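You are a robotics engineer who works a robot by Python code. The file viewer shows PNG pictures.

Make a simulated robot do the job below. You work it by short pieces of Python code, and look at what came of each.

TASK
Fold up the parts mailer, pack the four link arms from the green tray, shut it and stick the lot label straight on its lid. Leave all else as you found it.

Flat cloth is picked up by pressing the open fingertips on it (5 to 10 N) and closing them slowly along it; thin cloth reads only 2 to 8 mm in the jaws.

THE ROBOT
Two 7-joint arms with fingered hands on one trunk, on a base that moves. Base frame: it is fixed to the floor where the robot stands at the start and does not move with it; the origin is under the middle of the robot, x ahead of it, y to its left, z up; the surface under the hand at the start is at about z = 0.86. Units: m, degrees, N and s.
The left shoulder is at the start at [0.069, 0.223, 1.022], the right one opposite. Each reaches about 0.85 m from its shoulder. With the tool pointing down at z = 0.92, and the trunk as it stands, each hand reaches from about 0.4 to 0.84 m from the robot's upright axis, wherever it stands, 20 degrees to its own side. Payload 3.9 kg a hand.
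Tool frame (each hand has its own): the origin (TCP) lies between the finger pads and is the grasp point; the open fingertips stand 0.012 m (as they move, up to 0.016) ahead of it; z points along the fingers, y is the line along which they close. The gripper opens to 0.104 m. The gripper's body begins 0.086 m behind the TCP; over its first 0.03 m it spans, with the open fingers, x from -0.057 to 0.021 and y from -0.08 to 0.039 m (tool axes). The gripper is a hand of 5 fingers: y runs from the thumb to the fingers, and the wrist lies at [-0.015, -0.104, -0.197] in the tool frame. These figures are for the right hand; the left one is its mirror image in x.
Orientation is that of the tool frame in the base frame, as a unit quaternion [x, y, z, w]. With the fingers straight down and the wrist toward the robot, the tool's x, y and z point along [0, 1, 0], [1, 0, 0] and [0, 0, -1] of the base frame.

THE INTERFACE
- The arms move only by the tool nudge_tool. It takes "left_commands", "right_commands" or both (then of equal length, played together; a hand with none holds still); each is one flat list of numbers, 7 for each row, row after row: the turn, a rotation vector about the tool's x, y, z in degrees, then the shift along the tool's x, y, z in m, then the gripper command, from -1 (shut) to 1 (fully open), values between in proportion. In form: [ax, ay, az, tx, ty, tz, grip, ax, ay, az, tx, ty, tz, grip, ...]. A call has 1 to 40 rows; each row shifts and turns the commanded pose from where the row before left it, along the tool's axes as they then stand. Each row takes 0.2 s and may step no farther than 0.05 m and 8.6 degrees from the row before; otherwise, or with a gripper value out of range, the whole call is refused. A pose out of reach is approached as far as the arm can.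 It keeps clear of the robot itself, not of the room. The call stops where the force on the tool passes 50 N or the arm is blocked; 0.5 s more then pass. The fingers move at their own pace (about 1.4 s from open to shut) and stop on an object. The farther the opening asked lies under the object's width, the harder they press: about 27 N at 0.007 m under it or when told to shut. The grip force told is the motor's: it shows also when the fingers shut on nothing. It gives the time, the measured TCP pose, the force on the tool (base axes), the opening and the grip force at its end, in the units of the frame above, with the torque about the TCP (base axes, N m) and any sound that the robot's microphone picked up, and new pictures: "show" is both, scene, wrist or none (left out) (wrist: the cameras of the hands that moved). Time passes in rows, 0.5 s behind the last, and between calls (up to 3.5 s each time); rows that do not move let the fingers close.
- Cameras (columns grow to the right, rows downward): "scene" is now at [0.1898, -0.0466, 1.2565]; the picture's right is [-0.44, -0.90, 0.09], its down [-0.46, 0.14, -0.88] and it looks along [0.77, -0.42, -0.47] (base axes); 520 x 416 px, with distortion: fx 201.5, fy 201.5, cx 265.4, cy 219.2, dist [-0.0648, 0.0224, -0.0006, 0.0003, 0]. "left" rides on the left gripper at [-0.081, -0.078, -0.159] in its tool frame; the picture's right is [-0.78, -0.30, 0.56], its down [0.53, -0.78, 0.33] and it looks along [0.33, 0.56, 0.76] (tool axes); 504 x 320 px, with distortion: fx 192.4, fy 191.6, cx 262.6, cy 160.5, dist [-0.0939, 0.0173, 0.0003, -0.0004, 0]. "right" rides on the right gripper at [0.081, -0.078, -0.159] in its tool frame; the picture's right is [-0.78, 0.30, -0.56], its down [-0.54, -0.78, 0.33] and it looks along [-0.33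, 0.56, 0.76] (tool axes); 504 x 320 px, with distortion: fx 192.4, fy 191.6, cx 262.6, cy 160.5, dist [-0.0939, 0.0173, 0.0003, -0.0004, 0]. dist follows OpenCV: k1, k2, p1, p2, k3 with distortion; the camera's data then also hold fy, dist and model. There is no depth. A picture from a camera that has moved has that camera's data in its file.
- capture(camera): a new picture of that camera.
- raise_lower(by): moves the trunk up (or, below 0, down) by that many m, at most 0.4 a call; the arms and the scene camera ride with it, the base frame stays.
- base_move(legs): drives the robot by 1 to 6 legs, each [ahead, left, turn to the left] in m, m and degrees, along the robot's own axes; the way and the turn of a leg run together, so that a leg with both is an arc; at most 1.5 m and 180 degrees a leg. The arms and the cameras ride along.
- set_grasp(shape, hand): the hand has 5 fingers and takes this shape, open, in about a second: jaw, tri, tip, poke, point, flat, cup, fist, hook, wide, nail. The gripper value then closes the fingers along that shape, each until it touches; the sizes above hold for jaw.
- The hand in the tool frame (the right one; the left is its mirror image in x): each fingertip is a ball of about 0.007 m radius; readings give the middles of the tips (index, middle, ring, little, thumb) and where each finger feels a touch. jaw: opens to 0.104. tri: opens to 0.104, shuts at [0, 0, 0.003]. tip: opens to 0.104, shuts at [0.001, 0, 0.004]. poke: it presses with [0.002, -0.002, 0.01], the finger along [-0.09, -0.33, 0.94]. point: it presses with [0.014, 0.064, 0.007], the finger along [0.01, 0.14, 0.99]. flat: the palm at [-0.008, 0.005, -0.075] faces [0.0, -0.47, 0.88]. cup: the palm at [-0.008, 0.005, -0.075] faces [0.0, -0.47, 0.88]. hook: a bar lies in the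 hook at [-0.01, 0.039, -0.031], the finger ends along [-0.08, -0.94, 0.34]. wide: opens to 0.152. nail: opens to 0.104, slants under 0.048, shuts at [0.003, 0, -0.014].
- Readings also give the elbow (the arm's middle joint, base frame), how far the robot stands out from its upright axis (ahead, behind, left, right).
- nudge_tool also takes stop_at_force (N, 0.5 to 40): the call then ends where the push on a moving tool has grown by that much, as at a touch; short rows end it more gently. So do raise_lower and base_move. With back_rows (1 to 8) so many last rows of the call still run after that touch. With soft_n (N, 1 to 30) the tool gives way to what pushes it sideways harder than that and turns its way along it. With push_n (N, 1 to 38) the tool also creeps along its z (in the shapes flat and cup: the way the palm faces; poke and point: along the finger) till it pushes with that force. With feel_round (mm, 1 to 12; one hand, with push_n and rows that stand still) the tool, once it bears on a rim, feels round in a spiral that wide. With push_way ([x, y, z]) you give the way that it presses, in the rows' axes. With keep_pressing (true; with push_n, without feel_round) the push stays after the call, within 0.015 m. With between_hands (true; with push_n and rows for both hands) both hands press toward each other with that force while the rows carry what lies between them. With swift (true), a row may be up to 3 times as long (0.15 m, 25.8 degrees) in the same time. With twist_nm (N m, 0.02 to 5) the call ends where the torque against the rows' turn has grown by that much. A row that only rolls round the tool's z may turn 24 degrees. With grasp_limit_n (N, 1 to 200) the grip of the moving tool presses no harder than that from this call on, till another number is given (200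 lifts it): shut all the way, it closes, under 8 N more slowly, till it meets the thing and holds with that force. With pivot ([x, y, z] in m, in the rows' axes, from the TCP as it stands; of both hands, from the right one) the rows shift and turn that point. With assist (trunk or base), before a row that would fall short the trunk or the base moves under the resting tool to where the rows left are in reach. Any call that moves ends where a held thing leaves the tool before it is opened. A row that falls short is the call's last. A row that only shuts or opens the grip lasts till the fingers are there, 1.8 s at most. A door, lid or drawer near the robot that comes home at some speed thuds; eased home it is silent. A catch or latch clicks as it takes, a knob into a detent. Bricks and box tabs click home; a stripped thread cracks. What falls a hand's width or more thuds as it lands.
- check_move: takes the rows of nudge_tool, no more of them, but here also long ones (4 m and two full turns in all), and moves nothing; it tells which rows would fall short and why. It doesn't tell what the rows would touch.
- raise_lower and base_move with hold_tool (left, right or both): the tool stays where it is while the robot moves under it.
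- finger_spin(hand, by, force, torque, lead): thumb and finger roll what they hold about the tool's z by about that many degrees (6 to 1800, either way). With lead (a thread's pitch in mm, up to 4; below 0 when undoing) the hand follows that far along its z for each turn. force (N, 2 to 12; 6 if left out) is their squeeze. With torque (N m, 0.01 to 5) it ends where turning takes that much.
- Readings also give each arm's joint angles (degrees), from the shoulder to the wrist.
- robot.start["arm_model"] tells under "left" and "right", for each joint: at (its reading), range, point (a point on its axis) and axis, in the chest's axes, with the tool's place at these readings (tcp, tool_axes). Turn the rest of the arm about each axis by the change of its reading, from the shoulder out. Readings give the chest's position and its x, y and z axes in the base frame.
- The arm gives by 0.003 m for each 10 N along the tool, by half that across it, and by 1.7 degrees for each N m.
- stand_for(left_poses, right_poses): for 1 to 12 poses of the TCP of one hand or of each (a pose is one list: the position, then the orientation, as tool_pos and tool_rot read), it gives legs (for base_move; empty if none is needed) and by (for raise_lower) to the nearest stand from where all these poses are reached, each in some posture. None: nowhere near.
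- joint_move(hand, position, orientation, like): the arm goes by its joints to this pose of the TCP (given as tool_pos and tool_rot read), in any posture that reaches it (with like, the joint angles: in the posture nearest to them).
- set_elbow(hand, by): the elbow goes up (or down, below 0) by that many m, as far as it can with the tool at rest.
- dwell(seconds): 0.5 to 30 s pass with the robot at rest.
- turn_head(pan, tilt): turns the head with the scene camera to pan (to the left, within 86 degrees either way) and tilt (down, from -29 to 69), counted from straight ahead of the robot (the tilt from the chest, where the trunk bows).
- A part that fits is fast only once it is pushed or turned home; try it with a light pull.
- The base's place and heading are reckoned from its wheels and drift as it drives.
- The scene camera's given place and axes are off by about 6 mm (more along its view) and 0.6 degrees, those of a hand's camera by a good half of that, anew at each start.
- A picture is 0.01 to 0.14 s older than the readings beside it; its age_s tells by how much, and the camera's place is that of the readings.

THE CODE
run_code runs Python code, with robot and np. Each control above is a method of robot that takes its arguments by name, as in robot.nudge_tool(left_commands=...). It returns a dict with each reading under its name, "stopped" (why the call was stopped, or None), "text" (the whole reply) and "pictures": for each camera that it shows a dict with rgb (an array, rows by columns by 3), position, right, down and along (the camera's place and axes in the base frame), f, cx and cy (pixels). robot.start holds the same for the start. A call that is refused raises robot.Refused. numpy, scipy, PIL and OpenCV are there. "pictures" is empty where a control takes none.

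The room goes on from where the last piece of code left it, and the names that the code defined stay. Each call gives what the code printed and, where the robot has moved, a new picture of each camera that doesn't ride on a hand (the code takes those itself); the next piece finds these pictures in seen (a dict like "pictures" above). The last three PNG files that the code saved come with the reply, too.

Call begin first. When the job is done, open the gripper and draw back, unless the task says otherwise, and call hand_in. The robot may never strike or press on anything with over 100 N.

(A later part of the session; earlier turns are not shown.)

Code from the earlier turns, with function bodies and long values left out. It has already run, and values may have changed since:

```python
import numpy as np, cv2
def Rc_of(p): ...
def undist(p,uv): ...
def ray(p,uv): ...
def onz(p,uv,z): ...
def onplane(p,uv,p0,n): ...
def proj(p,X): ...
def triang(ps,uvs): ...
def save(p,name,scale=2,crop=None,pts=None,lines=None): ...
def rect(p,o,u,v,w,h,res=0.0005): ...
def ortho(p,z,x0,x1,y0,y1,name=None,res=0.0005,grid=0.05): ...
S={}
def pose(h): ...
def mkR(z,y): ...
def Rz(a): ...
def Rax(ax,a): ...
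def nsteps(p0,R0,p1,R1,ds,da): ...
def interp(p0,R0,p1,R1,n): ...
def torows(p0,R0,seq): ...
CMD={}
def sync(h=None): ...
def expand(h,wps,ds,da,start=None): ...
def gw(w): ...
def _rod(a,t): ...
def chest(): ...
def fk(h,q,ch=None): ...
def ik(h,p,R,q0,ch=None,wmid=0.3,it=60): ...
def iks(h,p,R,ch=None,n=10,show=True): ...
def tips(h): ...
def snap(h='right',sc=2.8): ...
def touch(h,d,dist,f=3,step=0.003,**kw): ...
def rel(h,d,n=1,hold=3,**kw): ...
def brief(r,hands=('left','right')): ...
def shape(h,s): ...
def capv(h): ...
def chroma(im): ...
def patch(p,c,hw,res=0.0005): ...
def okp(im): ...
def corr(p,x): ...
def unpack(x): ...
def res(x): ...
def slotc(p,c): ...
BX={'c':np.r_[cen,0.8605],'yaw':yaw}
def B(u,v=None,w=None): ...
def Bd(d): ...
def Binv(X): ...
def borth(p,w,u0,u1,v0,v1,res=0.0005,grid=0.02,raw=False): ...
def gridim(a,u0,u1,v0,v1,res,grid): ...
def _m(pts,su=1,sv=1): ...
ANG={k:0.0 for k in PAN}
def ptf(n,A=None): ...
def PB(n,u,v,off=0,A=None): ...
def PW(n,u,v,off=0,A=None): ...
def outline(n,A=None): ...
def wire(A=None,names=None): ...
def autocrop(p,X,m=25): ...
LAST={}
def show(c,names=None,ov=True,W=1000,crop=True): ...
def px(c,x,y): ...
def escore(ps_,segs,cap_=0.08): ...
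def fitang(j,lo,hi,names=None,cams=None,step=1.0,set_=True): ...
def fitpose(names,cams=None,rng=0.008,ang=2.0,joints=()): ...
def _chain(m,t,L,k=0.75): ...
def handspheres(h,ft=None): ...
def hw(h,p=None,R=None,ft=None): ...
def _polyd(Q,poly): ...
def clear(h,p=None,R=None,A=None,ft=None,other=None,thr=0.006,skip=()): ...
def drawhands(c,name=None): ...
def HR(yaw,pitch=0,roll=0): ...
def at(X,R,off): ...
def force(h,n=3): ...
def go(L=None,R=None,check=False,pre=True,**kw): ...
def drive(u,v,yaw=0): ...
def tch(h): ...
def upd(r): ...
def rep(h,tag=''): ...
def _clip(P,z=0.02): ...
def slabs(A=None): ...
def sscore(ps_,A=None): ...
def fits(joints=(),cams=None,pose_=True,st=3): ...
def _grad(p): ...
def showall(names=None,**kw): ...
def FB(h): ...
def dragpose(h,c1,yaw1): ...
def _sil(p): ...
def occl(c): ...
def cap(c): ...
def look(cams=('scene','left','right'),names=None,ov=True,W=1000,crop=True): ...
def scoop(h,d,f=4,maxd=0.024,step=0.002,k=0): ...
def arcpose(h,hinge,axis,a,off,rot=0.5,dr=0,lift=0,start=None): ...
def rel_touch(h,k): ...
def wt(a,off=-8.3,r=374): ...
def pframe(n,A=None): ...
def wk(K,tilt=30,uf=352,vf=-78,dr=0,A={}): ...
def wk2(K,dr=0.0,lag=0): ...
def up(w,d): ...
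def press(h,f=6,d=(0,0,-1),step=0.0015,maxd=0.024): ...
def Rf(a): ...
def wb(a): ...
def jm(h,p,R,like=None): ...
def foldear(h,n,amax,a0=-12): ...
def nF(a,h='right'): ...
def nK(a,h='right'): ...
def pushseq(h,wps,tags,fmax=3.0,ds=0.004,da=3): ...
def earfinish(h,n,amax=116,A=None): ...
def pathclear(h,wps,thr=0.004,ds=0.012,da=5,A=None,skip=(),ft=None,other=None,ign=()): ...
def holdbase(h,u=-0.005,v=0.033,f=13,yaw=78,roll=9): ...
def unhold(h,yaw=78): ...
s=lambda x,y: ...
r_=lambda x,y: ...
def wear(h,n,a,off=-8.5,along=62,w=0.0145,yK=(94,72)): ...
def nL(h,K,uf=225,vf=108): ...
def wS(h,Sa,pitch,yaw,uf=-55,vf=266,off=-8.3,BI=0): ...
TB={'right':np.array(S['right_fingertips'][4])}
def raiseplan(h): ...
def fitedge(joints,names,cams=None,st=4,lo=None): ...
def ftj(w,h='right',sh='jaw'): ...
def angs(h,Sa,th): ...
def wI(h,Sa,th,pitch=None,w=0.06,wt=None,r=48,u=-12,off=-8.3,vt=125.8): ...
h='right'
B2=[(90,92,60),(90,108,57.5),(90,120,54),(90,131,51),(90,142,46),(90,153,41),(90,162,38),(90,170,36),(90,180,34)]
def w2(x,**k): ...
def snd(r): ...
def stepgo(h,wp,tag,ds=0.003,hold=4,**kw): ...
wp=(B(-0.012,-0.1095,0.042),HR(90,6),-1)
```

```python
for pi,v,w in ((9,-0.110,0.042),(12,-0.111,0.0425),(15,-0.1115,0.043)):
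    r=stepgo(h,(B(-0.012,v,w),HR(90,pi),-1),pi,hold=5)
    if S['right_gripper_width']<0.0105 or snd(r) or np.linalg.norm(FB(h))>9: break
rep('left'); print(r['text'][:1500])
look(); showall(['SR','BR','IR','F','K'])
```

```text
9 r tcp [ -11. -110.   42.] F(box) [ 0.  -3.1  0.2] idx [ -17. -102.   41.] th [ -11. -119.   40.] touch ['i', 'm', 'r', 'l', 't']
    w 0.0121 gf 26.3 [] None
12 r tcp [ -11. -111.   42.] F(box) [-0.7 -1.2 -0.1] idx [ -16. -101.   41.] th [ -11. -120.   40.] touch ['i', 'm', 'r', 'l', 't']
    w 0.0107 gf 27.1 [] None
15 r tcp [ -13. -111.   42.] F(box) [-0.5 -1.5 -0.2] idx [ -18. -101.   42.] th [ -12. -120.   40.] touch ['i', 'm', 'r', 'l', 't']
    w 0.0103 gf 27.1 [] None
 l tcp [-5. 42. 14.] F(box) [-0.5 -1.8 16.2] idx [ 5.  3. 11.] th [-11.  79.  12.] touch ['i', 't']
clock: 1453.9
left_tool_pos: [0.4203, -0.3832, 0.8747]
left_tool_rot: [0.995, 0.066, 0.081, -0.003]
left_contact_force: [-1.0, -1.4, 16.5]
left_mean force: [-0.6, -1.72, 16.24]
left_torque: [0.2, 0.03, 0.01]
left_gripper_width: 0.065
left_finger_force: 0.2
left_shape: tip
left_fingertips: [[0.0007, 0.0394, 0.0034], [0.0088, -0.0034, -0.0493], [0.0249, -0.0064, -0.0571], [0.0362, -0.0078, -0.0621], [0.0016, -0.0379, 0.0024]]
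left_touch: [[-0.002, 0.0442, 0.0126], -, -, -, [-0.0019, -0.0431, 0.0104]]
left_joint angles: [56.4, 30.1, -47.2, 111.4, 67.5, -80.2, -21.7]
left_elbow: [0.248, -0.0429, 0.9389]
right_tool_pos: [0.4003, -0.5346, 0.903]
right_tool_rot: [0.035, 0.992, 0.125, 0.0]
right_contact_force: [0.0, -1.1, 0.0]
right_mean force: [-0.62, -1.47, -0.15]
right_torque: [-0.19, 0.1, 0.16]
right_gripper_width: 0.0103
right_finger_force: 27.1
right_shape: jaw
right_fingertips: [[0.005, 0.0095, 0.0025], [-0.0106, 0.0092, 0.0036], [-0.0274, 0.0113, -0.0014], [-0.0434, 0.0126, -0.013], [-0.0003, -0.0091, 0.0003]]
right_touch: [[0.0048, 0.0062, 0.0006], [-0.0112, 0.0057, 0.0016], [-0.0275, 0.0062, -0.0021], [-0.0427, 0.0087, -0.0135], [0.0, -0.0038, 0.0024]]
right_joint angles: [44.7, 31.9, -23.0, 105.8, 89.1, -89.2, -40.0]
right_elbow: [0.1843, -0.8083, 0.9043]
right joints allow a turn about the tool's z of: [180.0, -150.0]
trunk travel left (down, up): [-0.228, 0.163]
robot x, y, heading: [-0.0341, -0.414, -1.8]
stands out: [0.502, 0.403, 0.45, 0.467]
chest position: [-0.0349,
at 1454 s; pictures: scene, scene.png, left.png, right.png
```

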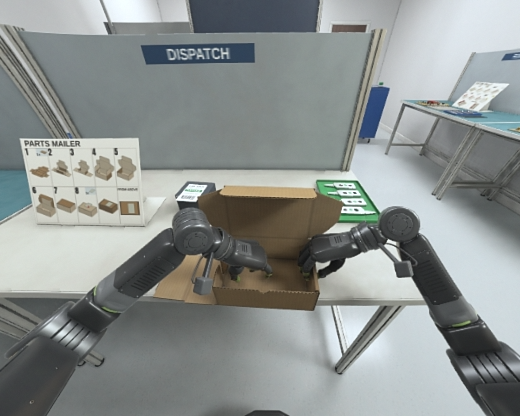

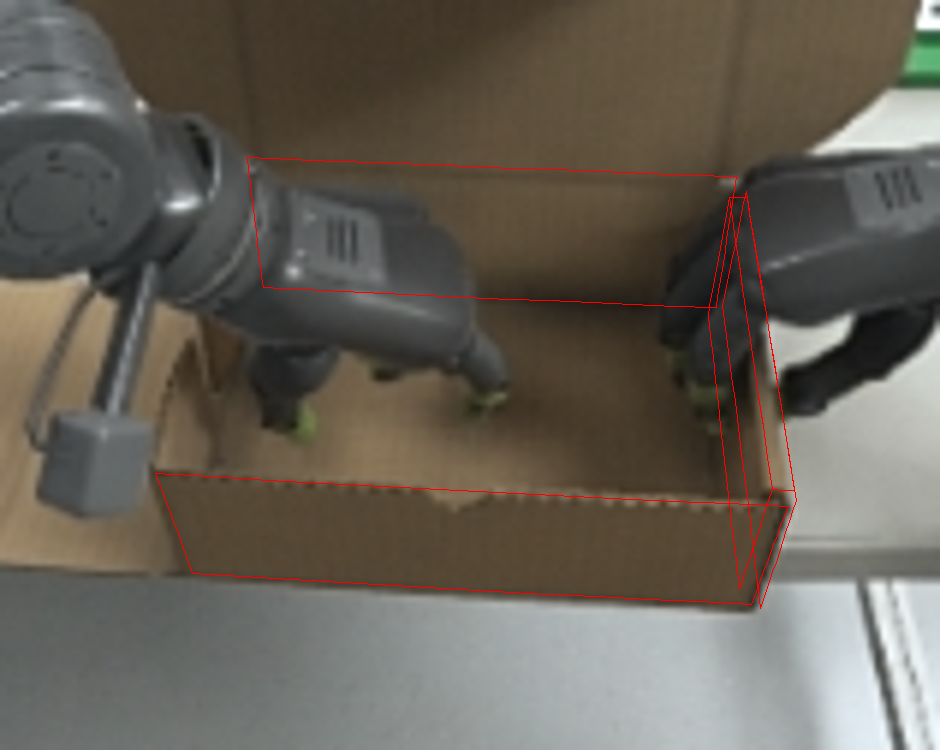

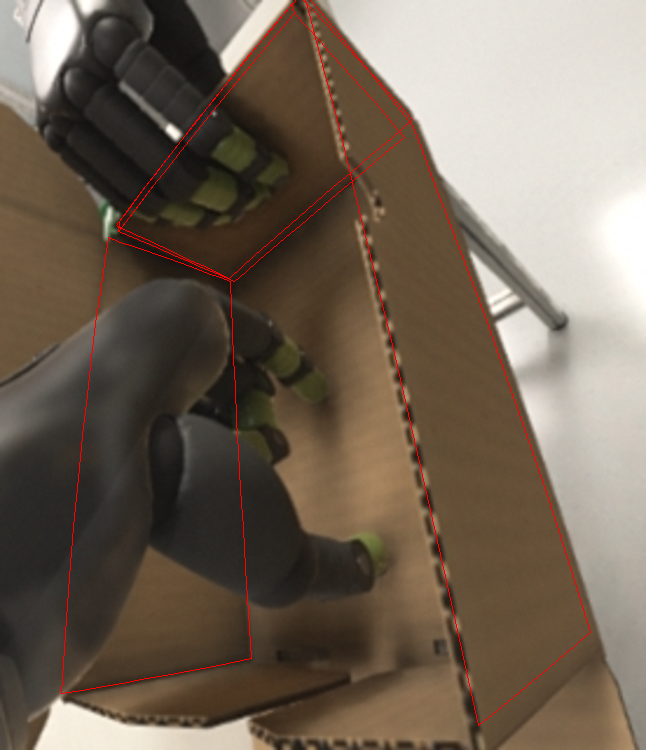

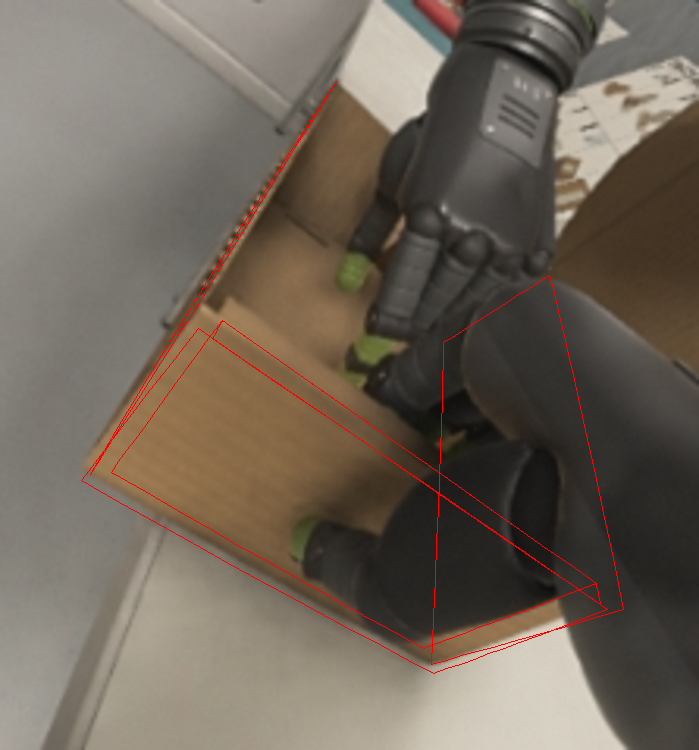

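```python
print(r['text'][1500:]); print([k for k in r.keys()])
for pi,v,w in ((10,-0.1105,0.042),(5,-0.110,0.0415),(0,-0.110,0.041)):
    r=stepgo(h,(B(-0.012,v,w),HR(90,pi),-1),pi,hold=4); print('    tq',S['right_torque'])
    if snd(r) or np.linalg.norm(FB(h))>12: break
rep('left')
look(); showall(['SR','BR','IR','F','K'])
```

```text
-0.4133, 1.112]
chest axes: [[0.9949, -0.0291, -0.0964], [0.0293, 0.9996, 0.001], [0.0963, -0.0038, 0.9953]]
head pan, tilt: [0.0, 33.0]
['stopped', 'text', 'clock', 'left_tool_pos', 'left_tool_rot', 'left_contact_force', 'left_mean force', 'left_torque', 'left_gripper_width', 'left_finger_force', 'left_shape', 'left_fingertips', 'left_touch', 'left_joint angles', 'left_elbow', 'right_tool_pos', 'right_tool_rot', 'right_contact_force', 'right_mean force', 'right_torque', 'right_gripper_width', 'right_finger_force', 'right_shape', 'right_fingertips', 'right_touch', 'right_joint angles', 'right_elbow', "right joints allow a turn about the tool's z of", 'trunk travel left (down, up)', 'robot x, y, heading', 'stands out', 'chest position', 'chest axes', 'head pan, tilt', 'pictures']
10 r tcp [ -11. -110.   42.] F(box) [-1.  -2.9  0. ] idx [ -17. -101.   41.] th [ -11. -119.   40.] touch ['i', 'm', 'r', 'l', 't']
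    w 0.0101 gf 27.0 [] None
    tq [-0.1, 0.06, 0.12]
5 r tcp [ -11. -108.   42.] F(box) [ 1.2 -2.4 -0. ] idx [-18. -99.  40.] th [ -12. -117.   39.] touch ['i', 'm', 'r', 'l', 't']
    w 0.0085 gf 26.9 [] None
    tq [-0.03, 0.06, 0.05]
0 r tcp [ -11. -108.   42.] F(box) [ 2.3 -0.   0.1] idx [-18. -99.  40.] th [ -12. -117.   40.] touch ['i', 'm', 'r', 'l', 't']
    w 0.0068 gf 27.1 [] None
    tq [-0.01, -0.01, 0.07]
 l tcp [-5. 42. 14.] F(box) [-0.8 -1.5 16.8] idx [ 4.  4. 11.] th [-12.  80.  12.] touch ['i', 't']
at 1458 s; pictures: scene, scene.png, left.png, right.png
```

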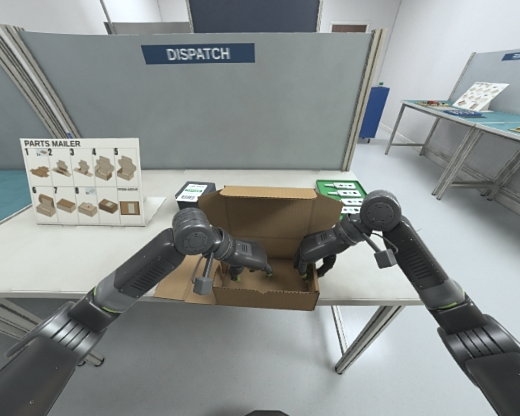

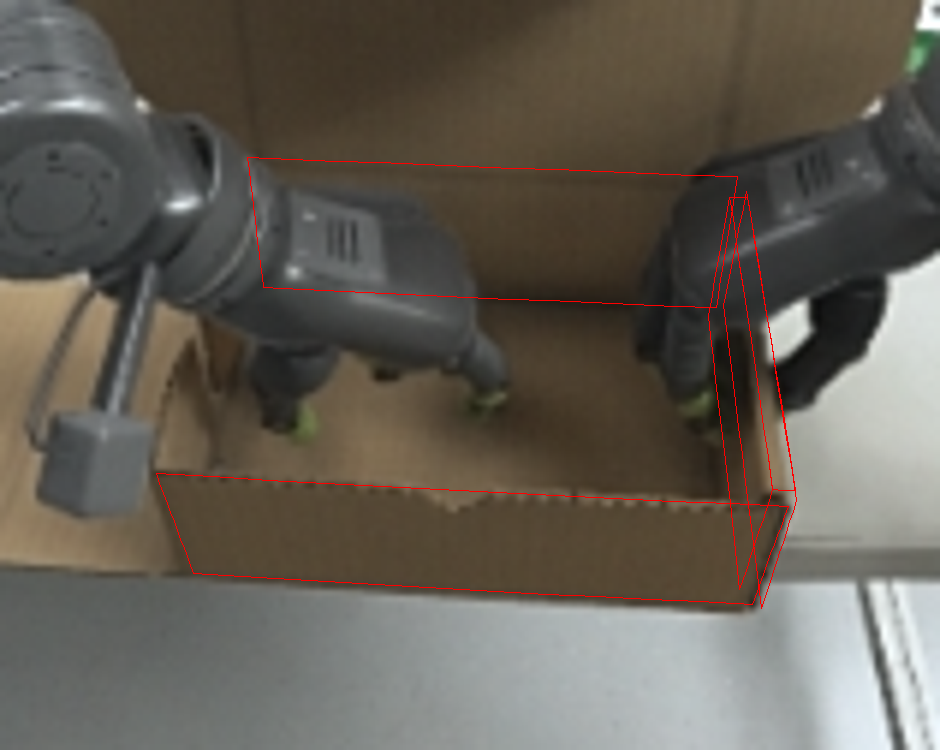

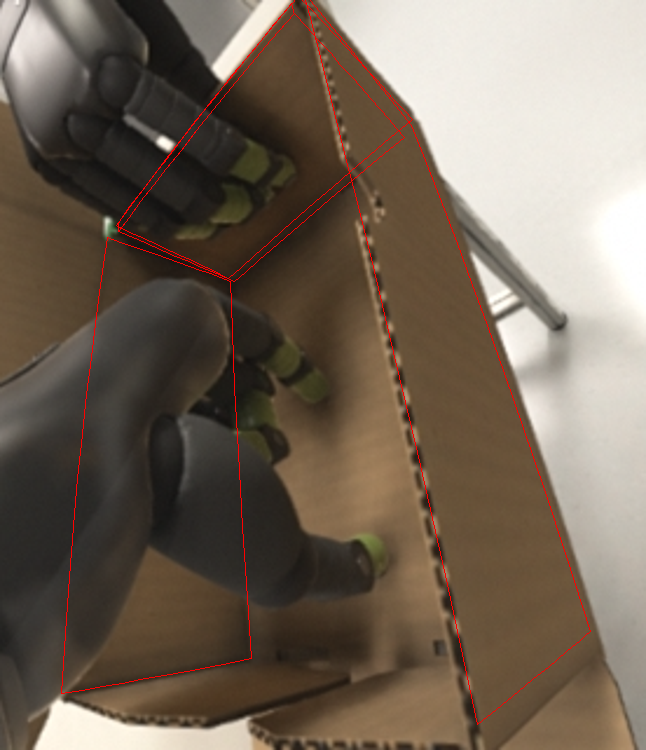

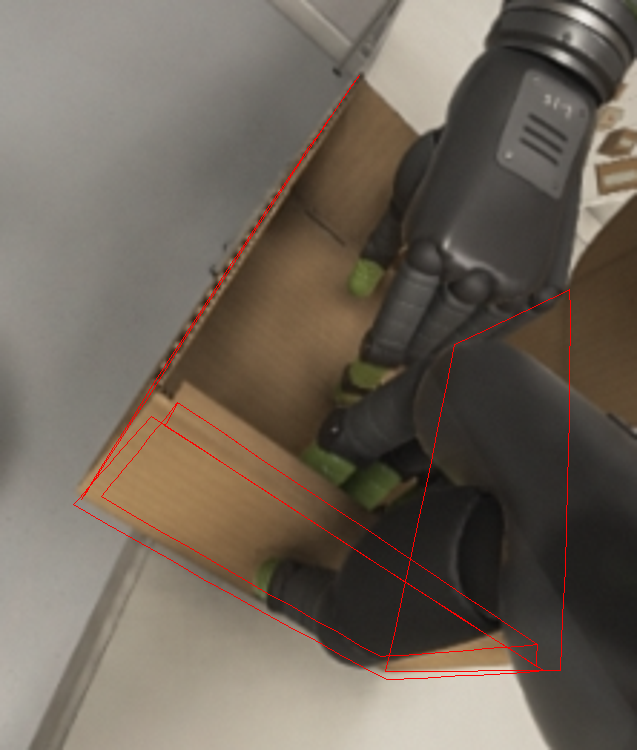

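```python
r=stepgo(h,(B(-0.012,-0.1085,0.042),HR(90,0),gw(0.016)),'open16',hold=5)
r=stepgo(h,(B(-0.012,-0.1085,0.042),HR(90,0),gw(0.03)),'open30',hold=5)
rep('left')
look(); fits((),pose_=True); showall(['SR','BR','IR','F','K'])
show('left',ov=False,crop=tuple(int(x) for x in autocrop(LAST['left'],np.vstack([outline('IR')]),20)))
```

```text
open16 r tcp [ -12. -108.   43.] F(box) [-0.  -0.1 -0.5] idx [-20. -96.  39.] th [ -13. -122.   40.] touch []
    w 0.0174 gf 0.1 ['heard: click, click'] None
open30 r tcp [ -12. -108.   43.] F(box) [ 0.   0.1 -0. ] idx [-18. -86.  40.] th [ -12. -131.   40.] touch []
    w 0.0290 gf 0.0 [] None
 l tcp [-5. 42. 14.] F(box) [-0.3 -1.6 16. ] idx [ 4.  4. 11.] th [-11.  80.  12.] touch ['i', 't']
 sfit [ 0.4209 -0.4204  0.8605] -4.97 moved (array([-1.1,  4.6]), np.float64(-0.4)) {}
at 1462 s; pictures: scene, scene.png, right.png, left.png
```

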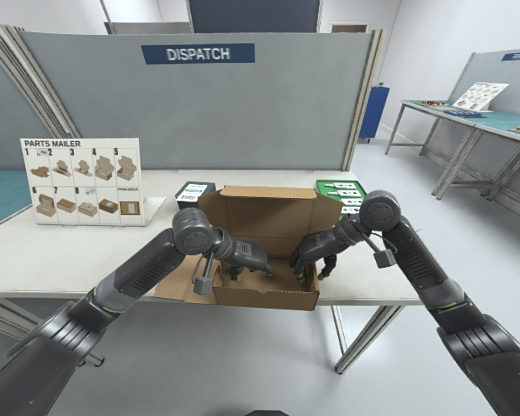

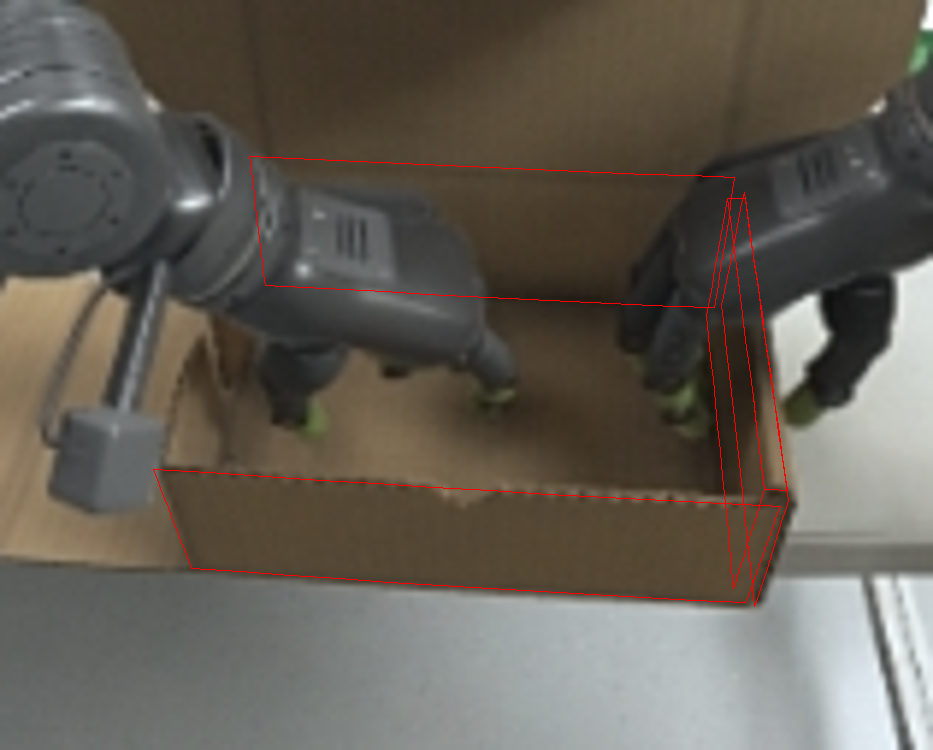

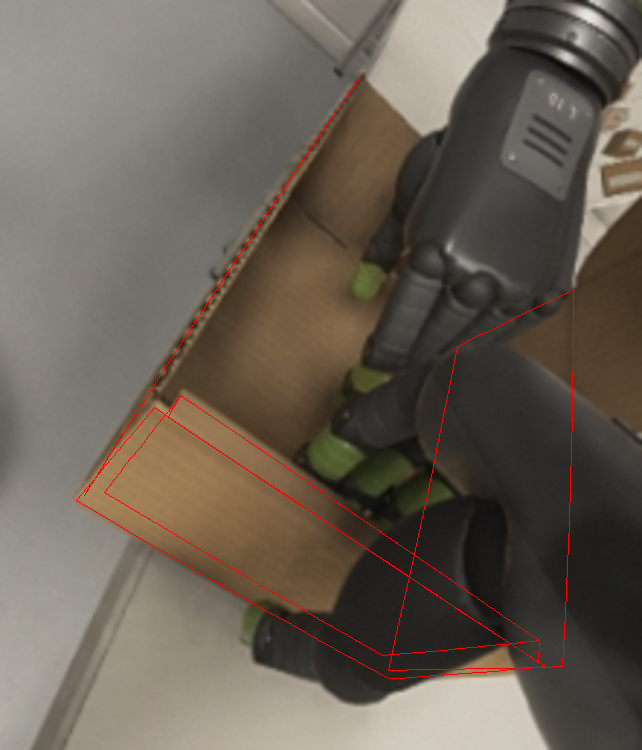

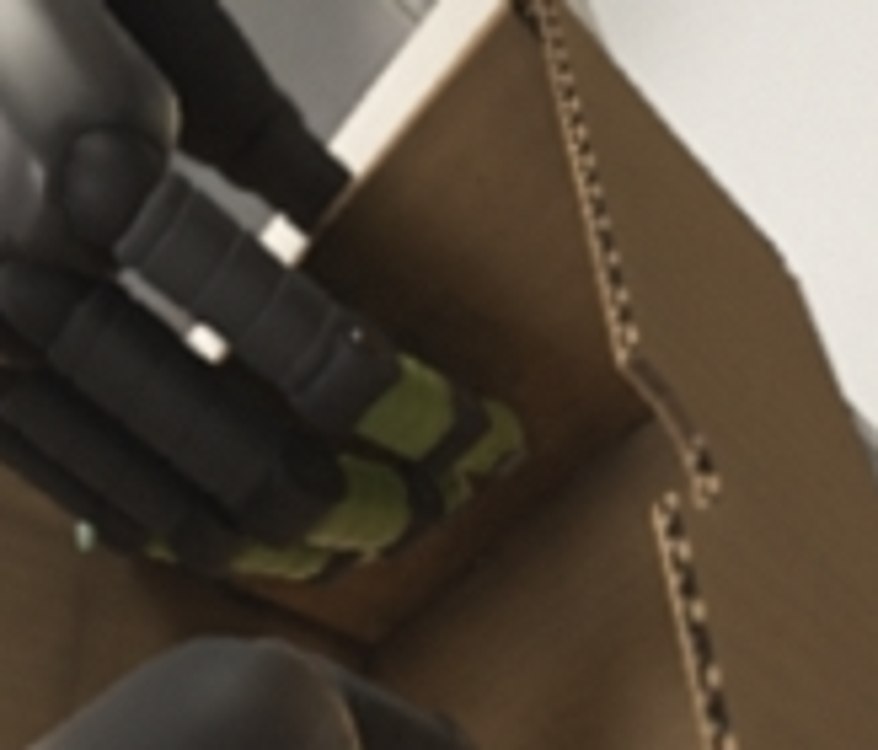

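```python
ANG.update(SR=90.5,BR=90,IR=89.5)
unhold('left')
look(); fits(('K','lid'),pose_=True)
print(Binv(pose('right')[0]))
r=stepgo('right',(B(-0.010,-0.113,0.043),HR(90,0)),'centre',hold=1)
r=stepgo('right',(None,None,gw(0.002)),'pinch',hold=8,grasp_limit_n=14)
c1,y1=np.array([0.417,-0.4204]),1.5
w=dragpose('right',c1,y1)
go(R=w,ds=0.002,da=0.8,quiet=True,hold=3); rep('right'); print(S['right_torque'])
BX['c']=np.r_[c1,0.8605]; BX['yaw']=y1
look(); fits((),pose_=True); showall()
```

```text
{}
 sfit [ 0.4213 -0.4218  0.8605] -4.96 moved (array([ 0.4, -1.3]), np.float64(0.01)) {'K': 83.9, 'lid': 4.3}
[-0.0104 -0.1103  0.0423]
centre r tcp [  -9. -111.   44.] F(box) [-0.8 -0.8 -0.3] idx [-15. -89.  40.] th [  -8. -134.   41.] touch []
    w 0.0290 gf 0.0 [] None
pinch r tcp [ -10. -112.   42.] F(box) [-0.1  0.1 -0. ] idx [ -14. -104.   39.] th [ -10. -124.   39.] touch ['i', 'm', 'r', 'l', 't']
    w 0.0037 gf 14.0 [] None
 r tcp [  -3. -111.   45.] F(box) [ 0.5 -0.  -0. ] idx [ -11. -104.   40.] th [  -3. -123.   41.] touch ['i', 'm', 'r', 't']
[0.01, 0.0, -0.05]
 sfit [ 0.4315 -0.4233  0.8605] -6.29 moved (array([14.5, -3.3]), np.float64(-7.79)) {}
at 1474 s; pictures: scene, scene.png, left.png, right.png
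```

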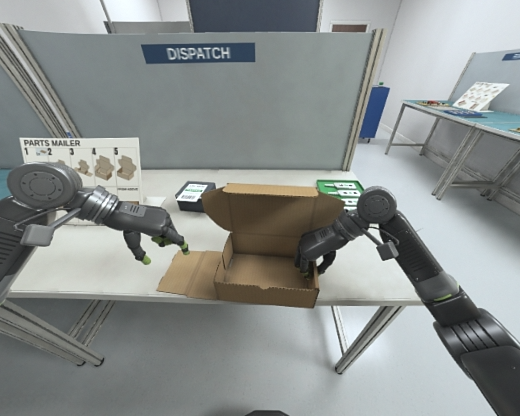

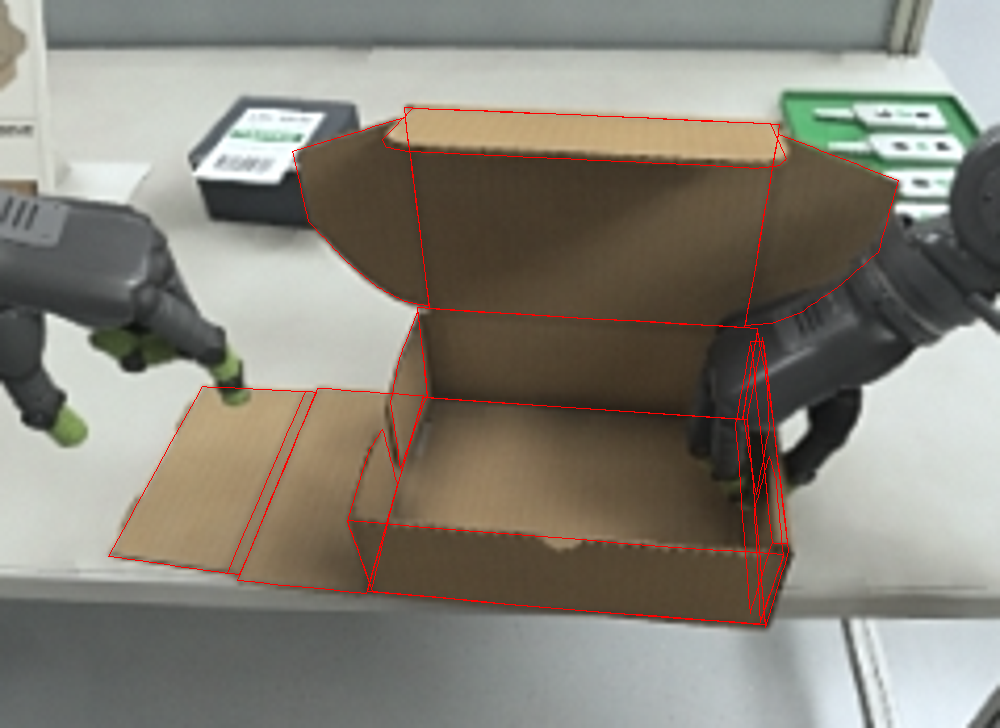

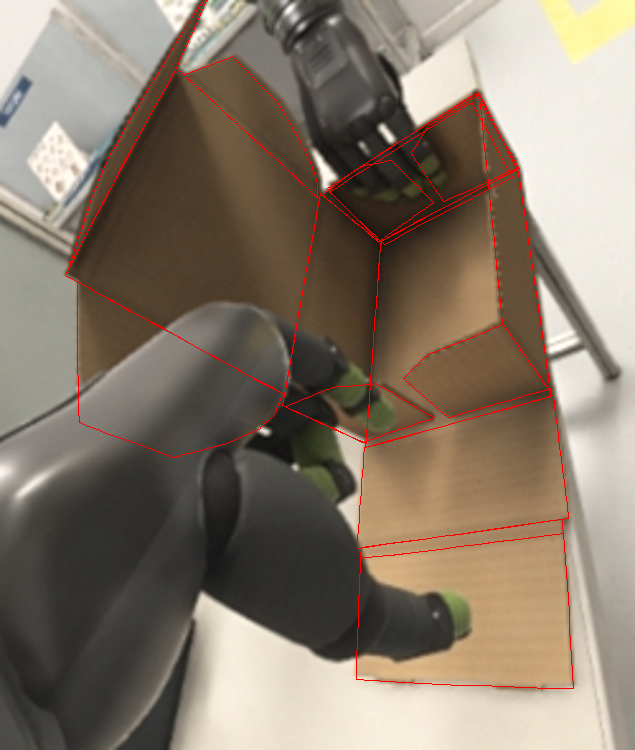

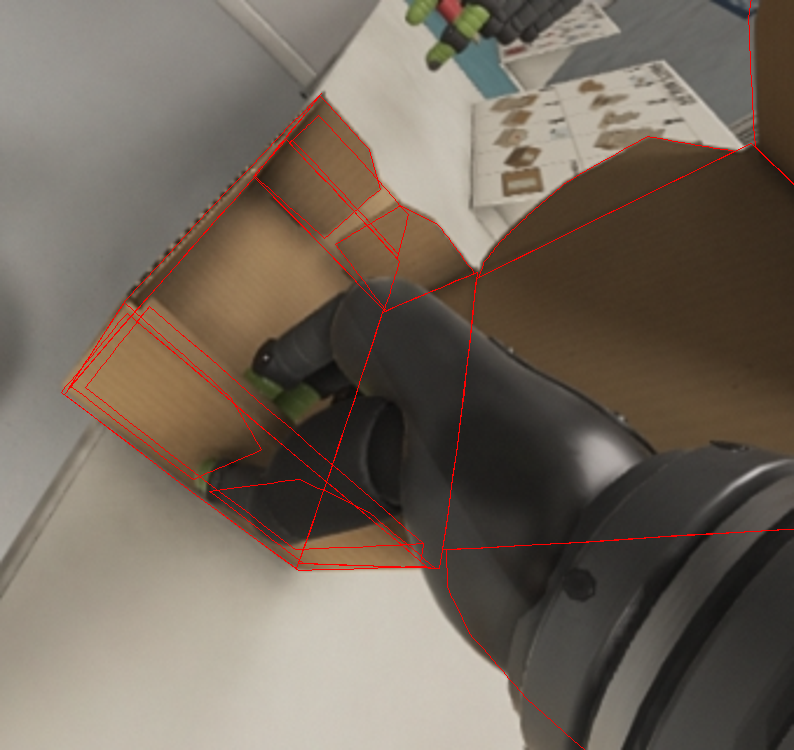

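```python
h='left'; off=np.array(S['left_fingertips'][0])
R0=HR(-84,0); a=(at(B(-0.054,0.078,0.060),R0,off),R0)
W=[(a[0]+[0,0,0.06],R0),a]
cl=pathclear(h,W,thr=0.015); print(cl)
Xt=np.r_[c1,0.8605]+Rz(y1).apply([-0.0715,0.078,0.060]); R1=Rz(y1-BX['yaw'])*R0
print(Binv(Xt))
if all(c[0]>3 for c in cl.values()):
    go(L=W,ds=0.015,quiet=True,free=True,hold=1); rep(h)
    r=go(L=(at(Xt,R1,off),R1),ds=0.003,da=1,quiet=True,hold=2,stop_at_force=4); rep(h); rep('right')
    BX['c']=np.r_[c1,0.8605]; BX['yaw']=y1
    look(); fits((),pose_=True); showall()
```

```text
{'FL': (5, 'middle2', '13/14')}
[-0.0962  0.0689  0.06  ]
 l tcp [-57. 119.  63.] F(box) [ 0.4  0.1 -0.2] idx [-52.  78.  59.] th [-61. 161.  60.] touch []
 l tcp [-107.  110.   64.] F(box) [ 1.3 -0.6  0.4] idx [-96.  70.  59.] th [-117.  151.   61.] touch ['i']
 r tcp [ -11. -111.   45.] F(box) [-1.3  0.5  0.3] idx [ -18. -106.   40.] th [  -9. -124.   42.] touch ['i', 'm', 'r', 'l', 't']
 sfit [ 0.4166 -0.4215  0.8605] 1.84 moved (array([-0.4, -1.1]), np.float64(0.34)) {}
at 1481 s; pictures: scene, scene.png, left.png, right.png
```

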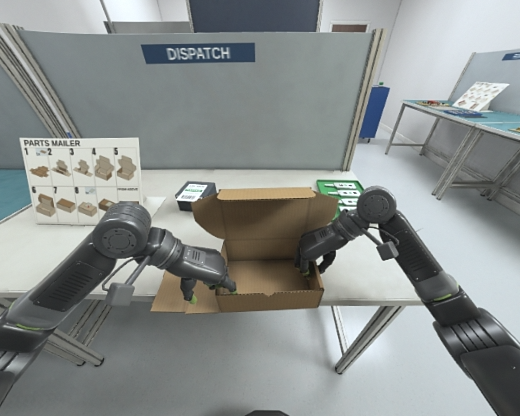

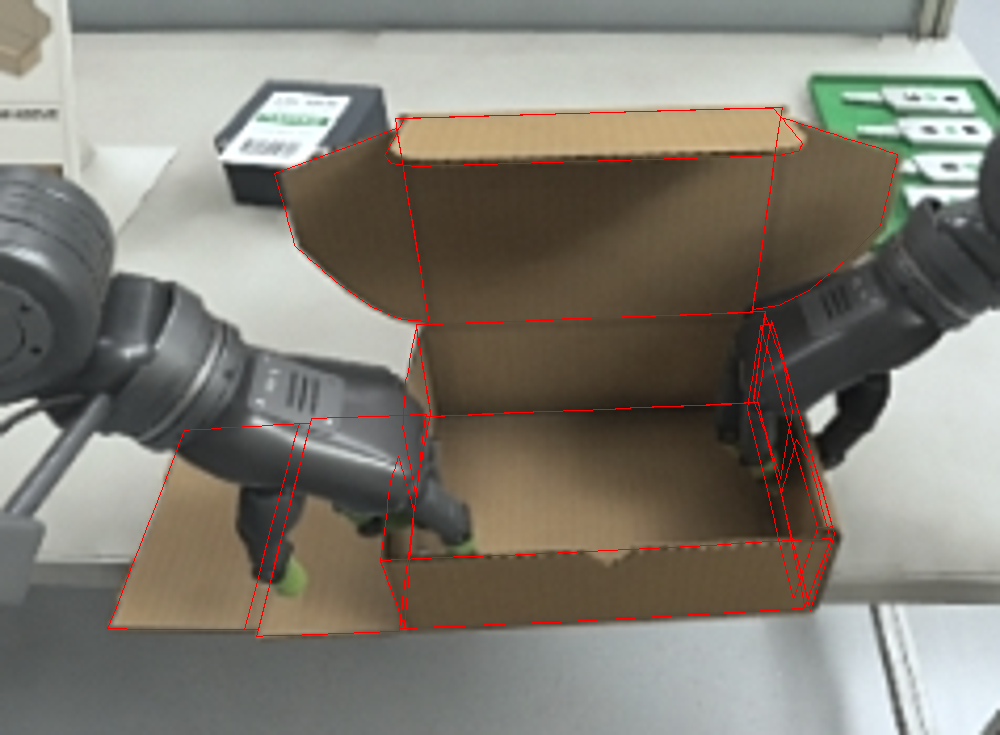

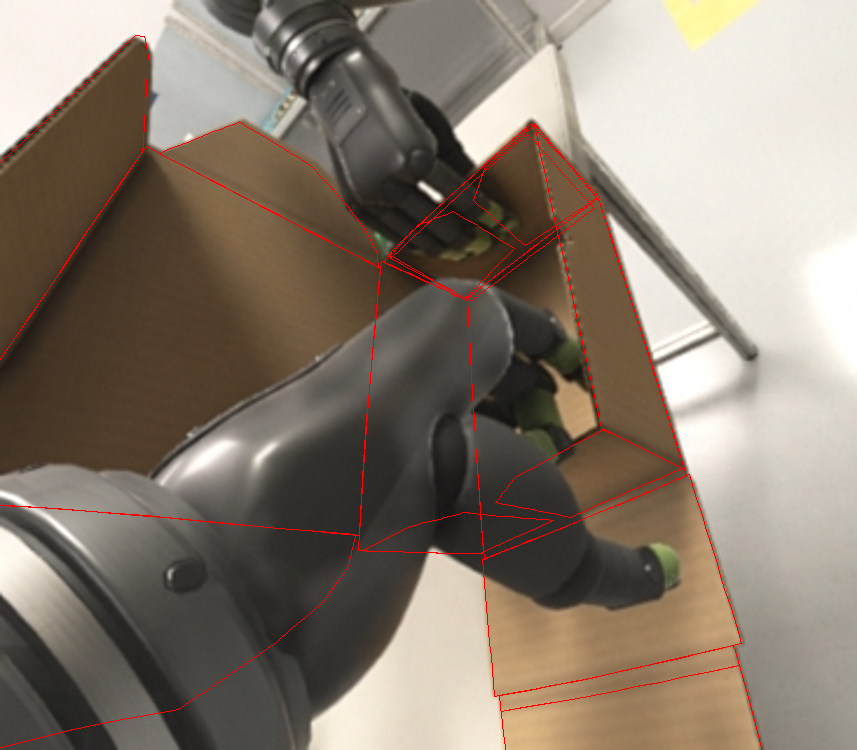

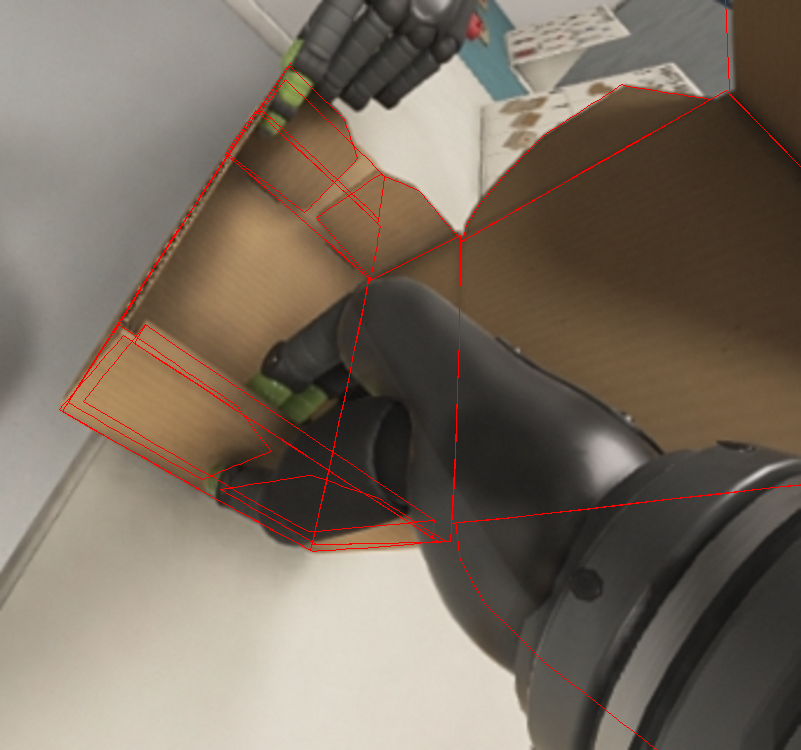

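```python
p,R=CMD['left']
go(L=[(p+Bd([0.012,0,0]),R),(p+Bd([0.014,0,0.06]),R),(B(-0.07,0.27,0.14),HR(-70,25))],ds=0.015,quiet=True,free=True)
go(R=(None,None,gw(0.04)),quiet=True,hold=4)
p,R=CMD['right']
W=[(p+[0,0,0.06],R),(B(-0.03,-0.15,0.125),HR(85,3)),(B(-0.04,-0.20,0.13),HR(78,5))]
print(pathclear('right',W,thr=0.01))
go(R=W,ds=0.012,quiet=True,free=True)
shape('right','tip'); go(R=(None,None,gw(0.07)),quiet=True,hold=3)
go(L=(None,None,gw(0.045)),quiet=True,hold=3); TB['left']=np.array(S['left_fingertips'][4])
look(); fits(('K','lid'),pose_=True); 
for n in ('KL','FL'): fitang(n,78,100,step=0.5)
showall()
```

```text
{}
 sfit [ 0.4231 -0.4226  0.8605] -1.49 moved (array([ 6.5, -1.3]), np.float64(-3.33)) {'K': 83.8, 'lid': 4.5}
 fit KL [(89.0, 1.5), (85.0, 1.42), (100.0, 0.95)]
 fit FL [(87.0, 1.43)]
at 1495 s; pictures: scene, scene.png, left.png, right.png
```

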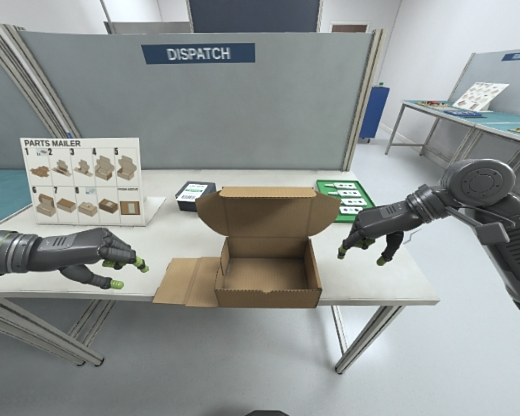

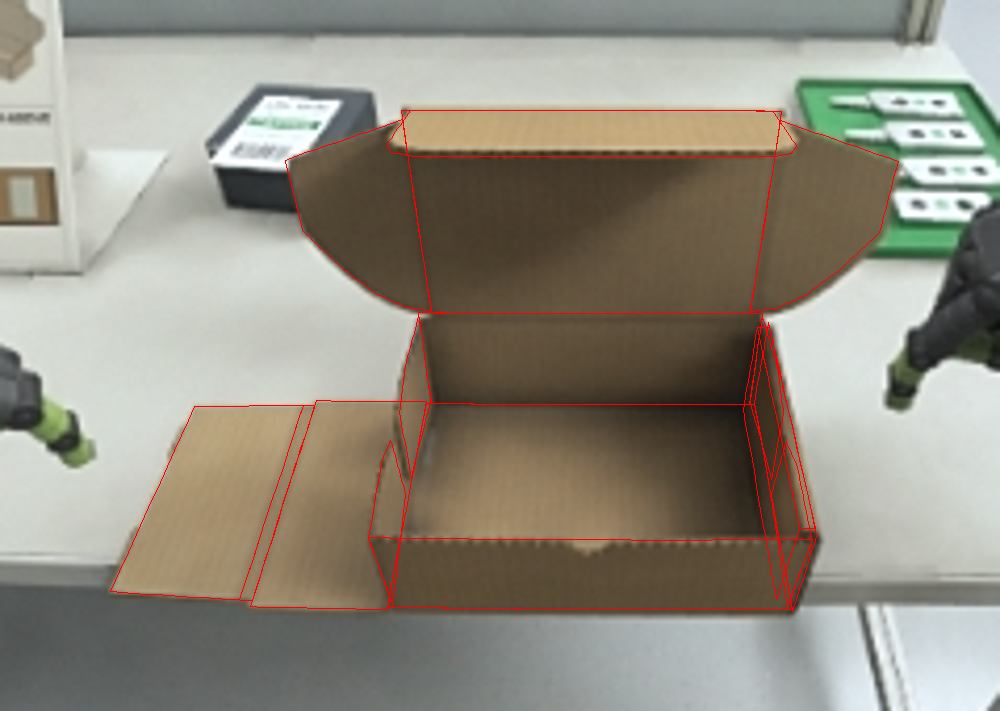

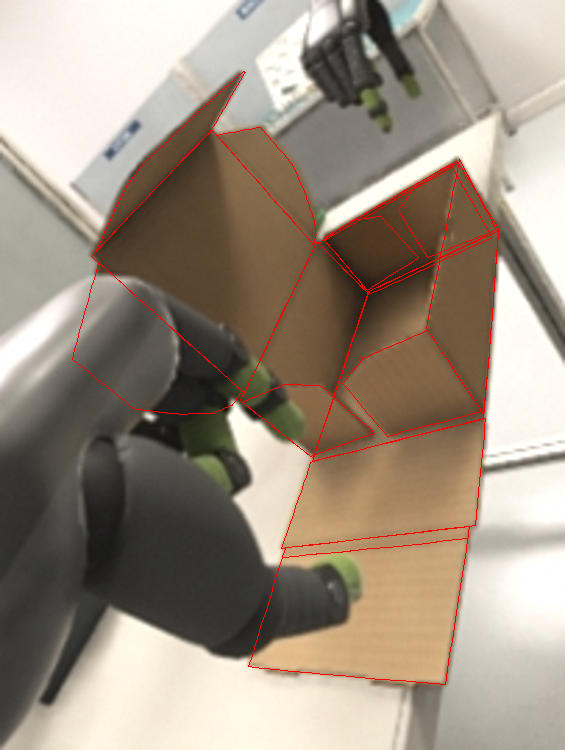

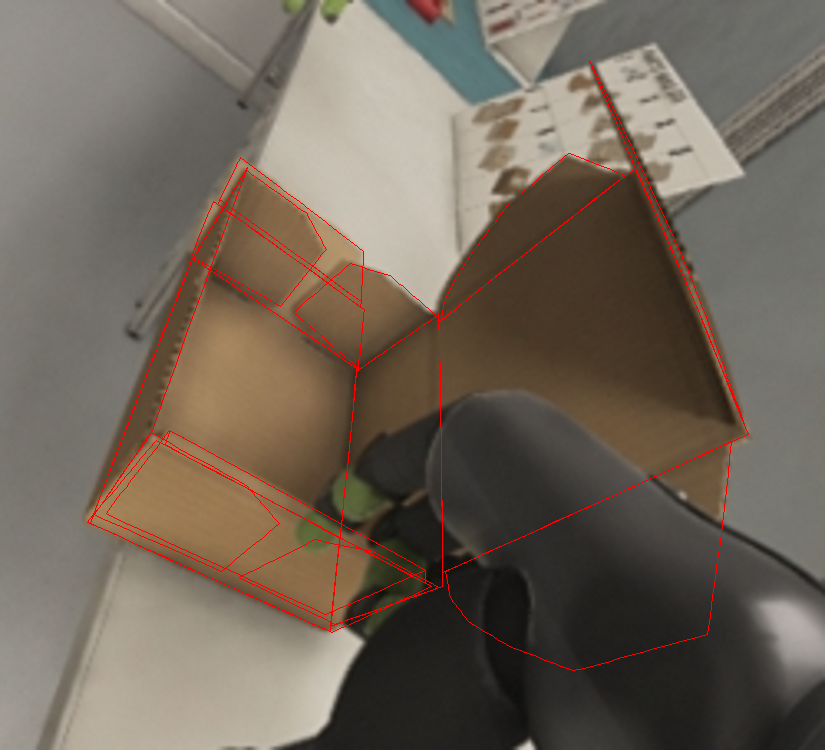

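```python
h='left'; go(L=(None,None,gw(0.07)),quiet=True,hold=3); off=np.array(S['left_fingertips'][0])
R0=HR(-84,0); a=(at(B(-0.054,0.086,0.062),R0,off),R0)
W=[(B(-0.06,0.20,0.14),HR(-80,8)),(a[0]+[0,0,0.06],R0),a]
cl=pathclear(h,W,thr=0.015); print(cl)
if all(c[0]>3 for c in cl.values()):
    go(L=W,ds=0.02,quiet=True,free=True,hold=1); rep(h)
    r=go(L=(at(B(-0.0715-0.015,0.086,0.062),R0,off),R0),ds=0.003,da=1,quiet=True,hold=2,stop_at_force=4); rep(h)
    p,R=CMD['left']
    go(L=[(p+Bd([0.012,0,0]),R),(p+Bd([0.014,0,0.06]),R),(B(-0.08,0.27,0.14),HR(-70,25))],ds=0.012,quiet=True,free=True)
    BX['c']=BX['c']+[-0.011,0,0]; BX['yaw']+=1.5
    look(); fits((),pose_=True); showall()
    for v in (0.265,0,-0.11):
        X=B(-0.071,v,0); print(v,'overhang',round(0.378+0.022*X[1]-X[0],4))
```

```text
{'FL': (8, 'middle2', '18/19')}
 l tcp [-61. 127.  65.] F(box) [-0.1  0.8  0.6] idx [-56.  86.  61.] th [-66. 170.  62.] touch []
 l tcp [-90. 125.  67.] F(box) [-0.1  0.2  0.2] idx [-85.  84.  63.] th [-95. 168.  63.] touch []
 sfit [ 0.4119 -0.4204  0.8605] 1.31 moved (array([-0.2,  2.2]), np.float64(1.3)) {}
0.265 overhang 0.0397
0 overhang 0.0278
-0.11 overhang 0.0228
at 1507 s; pictures: scene, scene.png, left.png, right.png
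```

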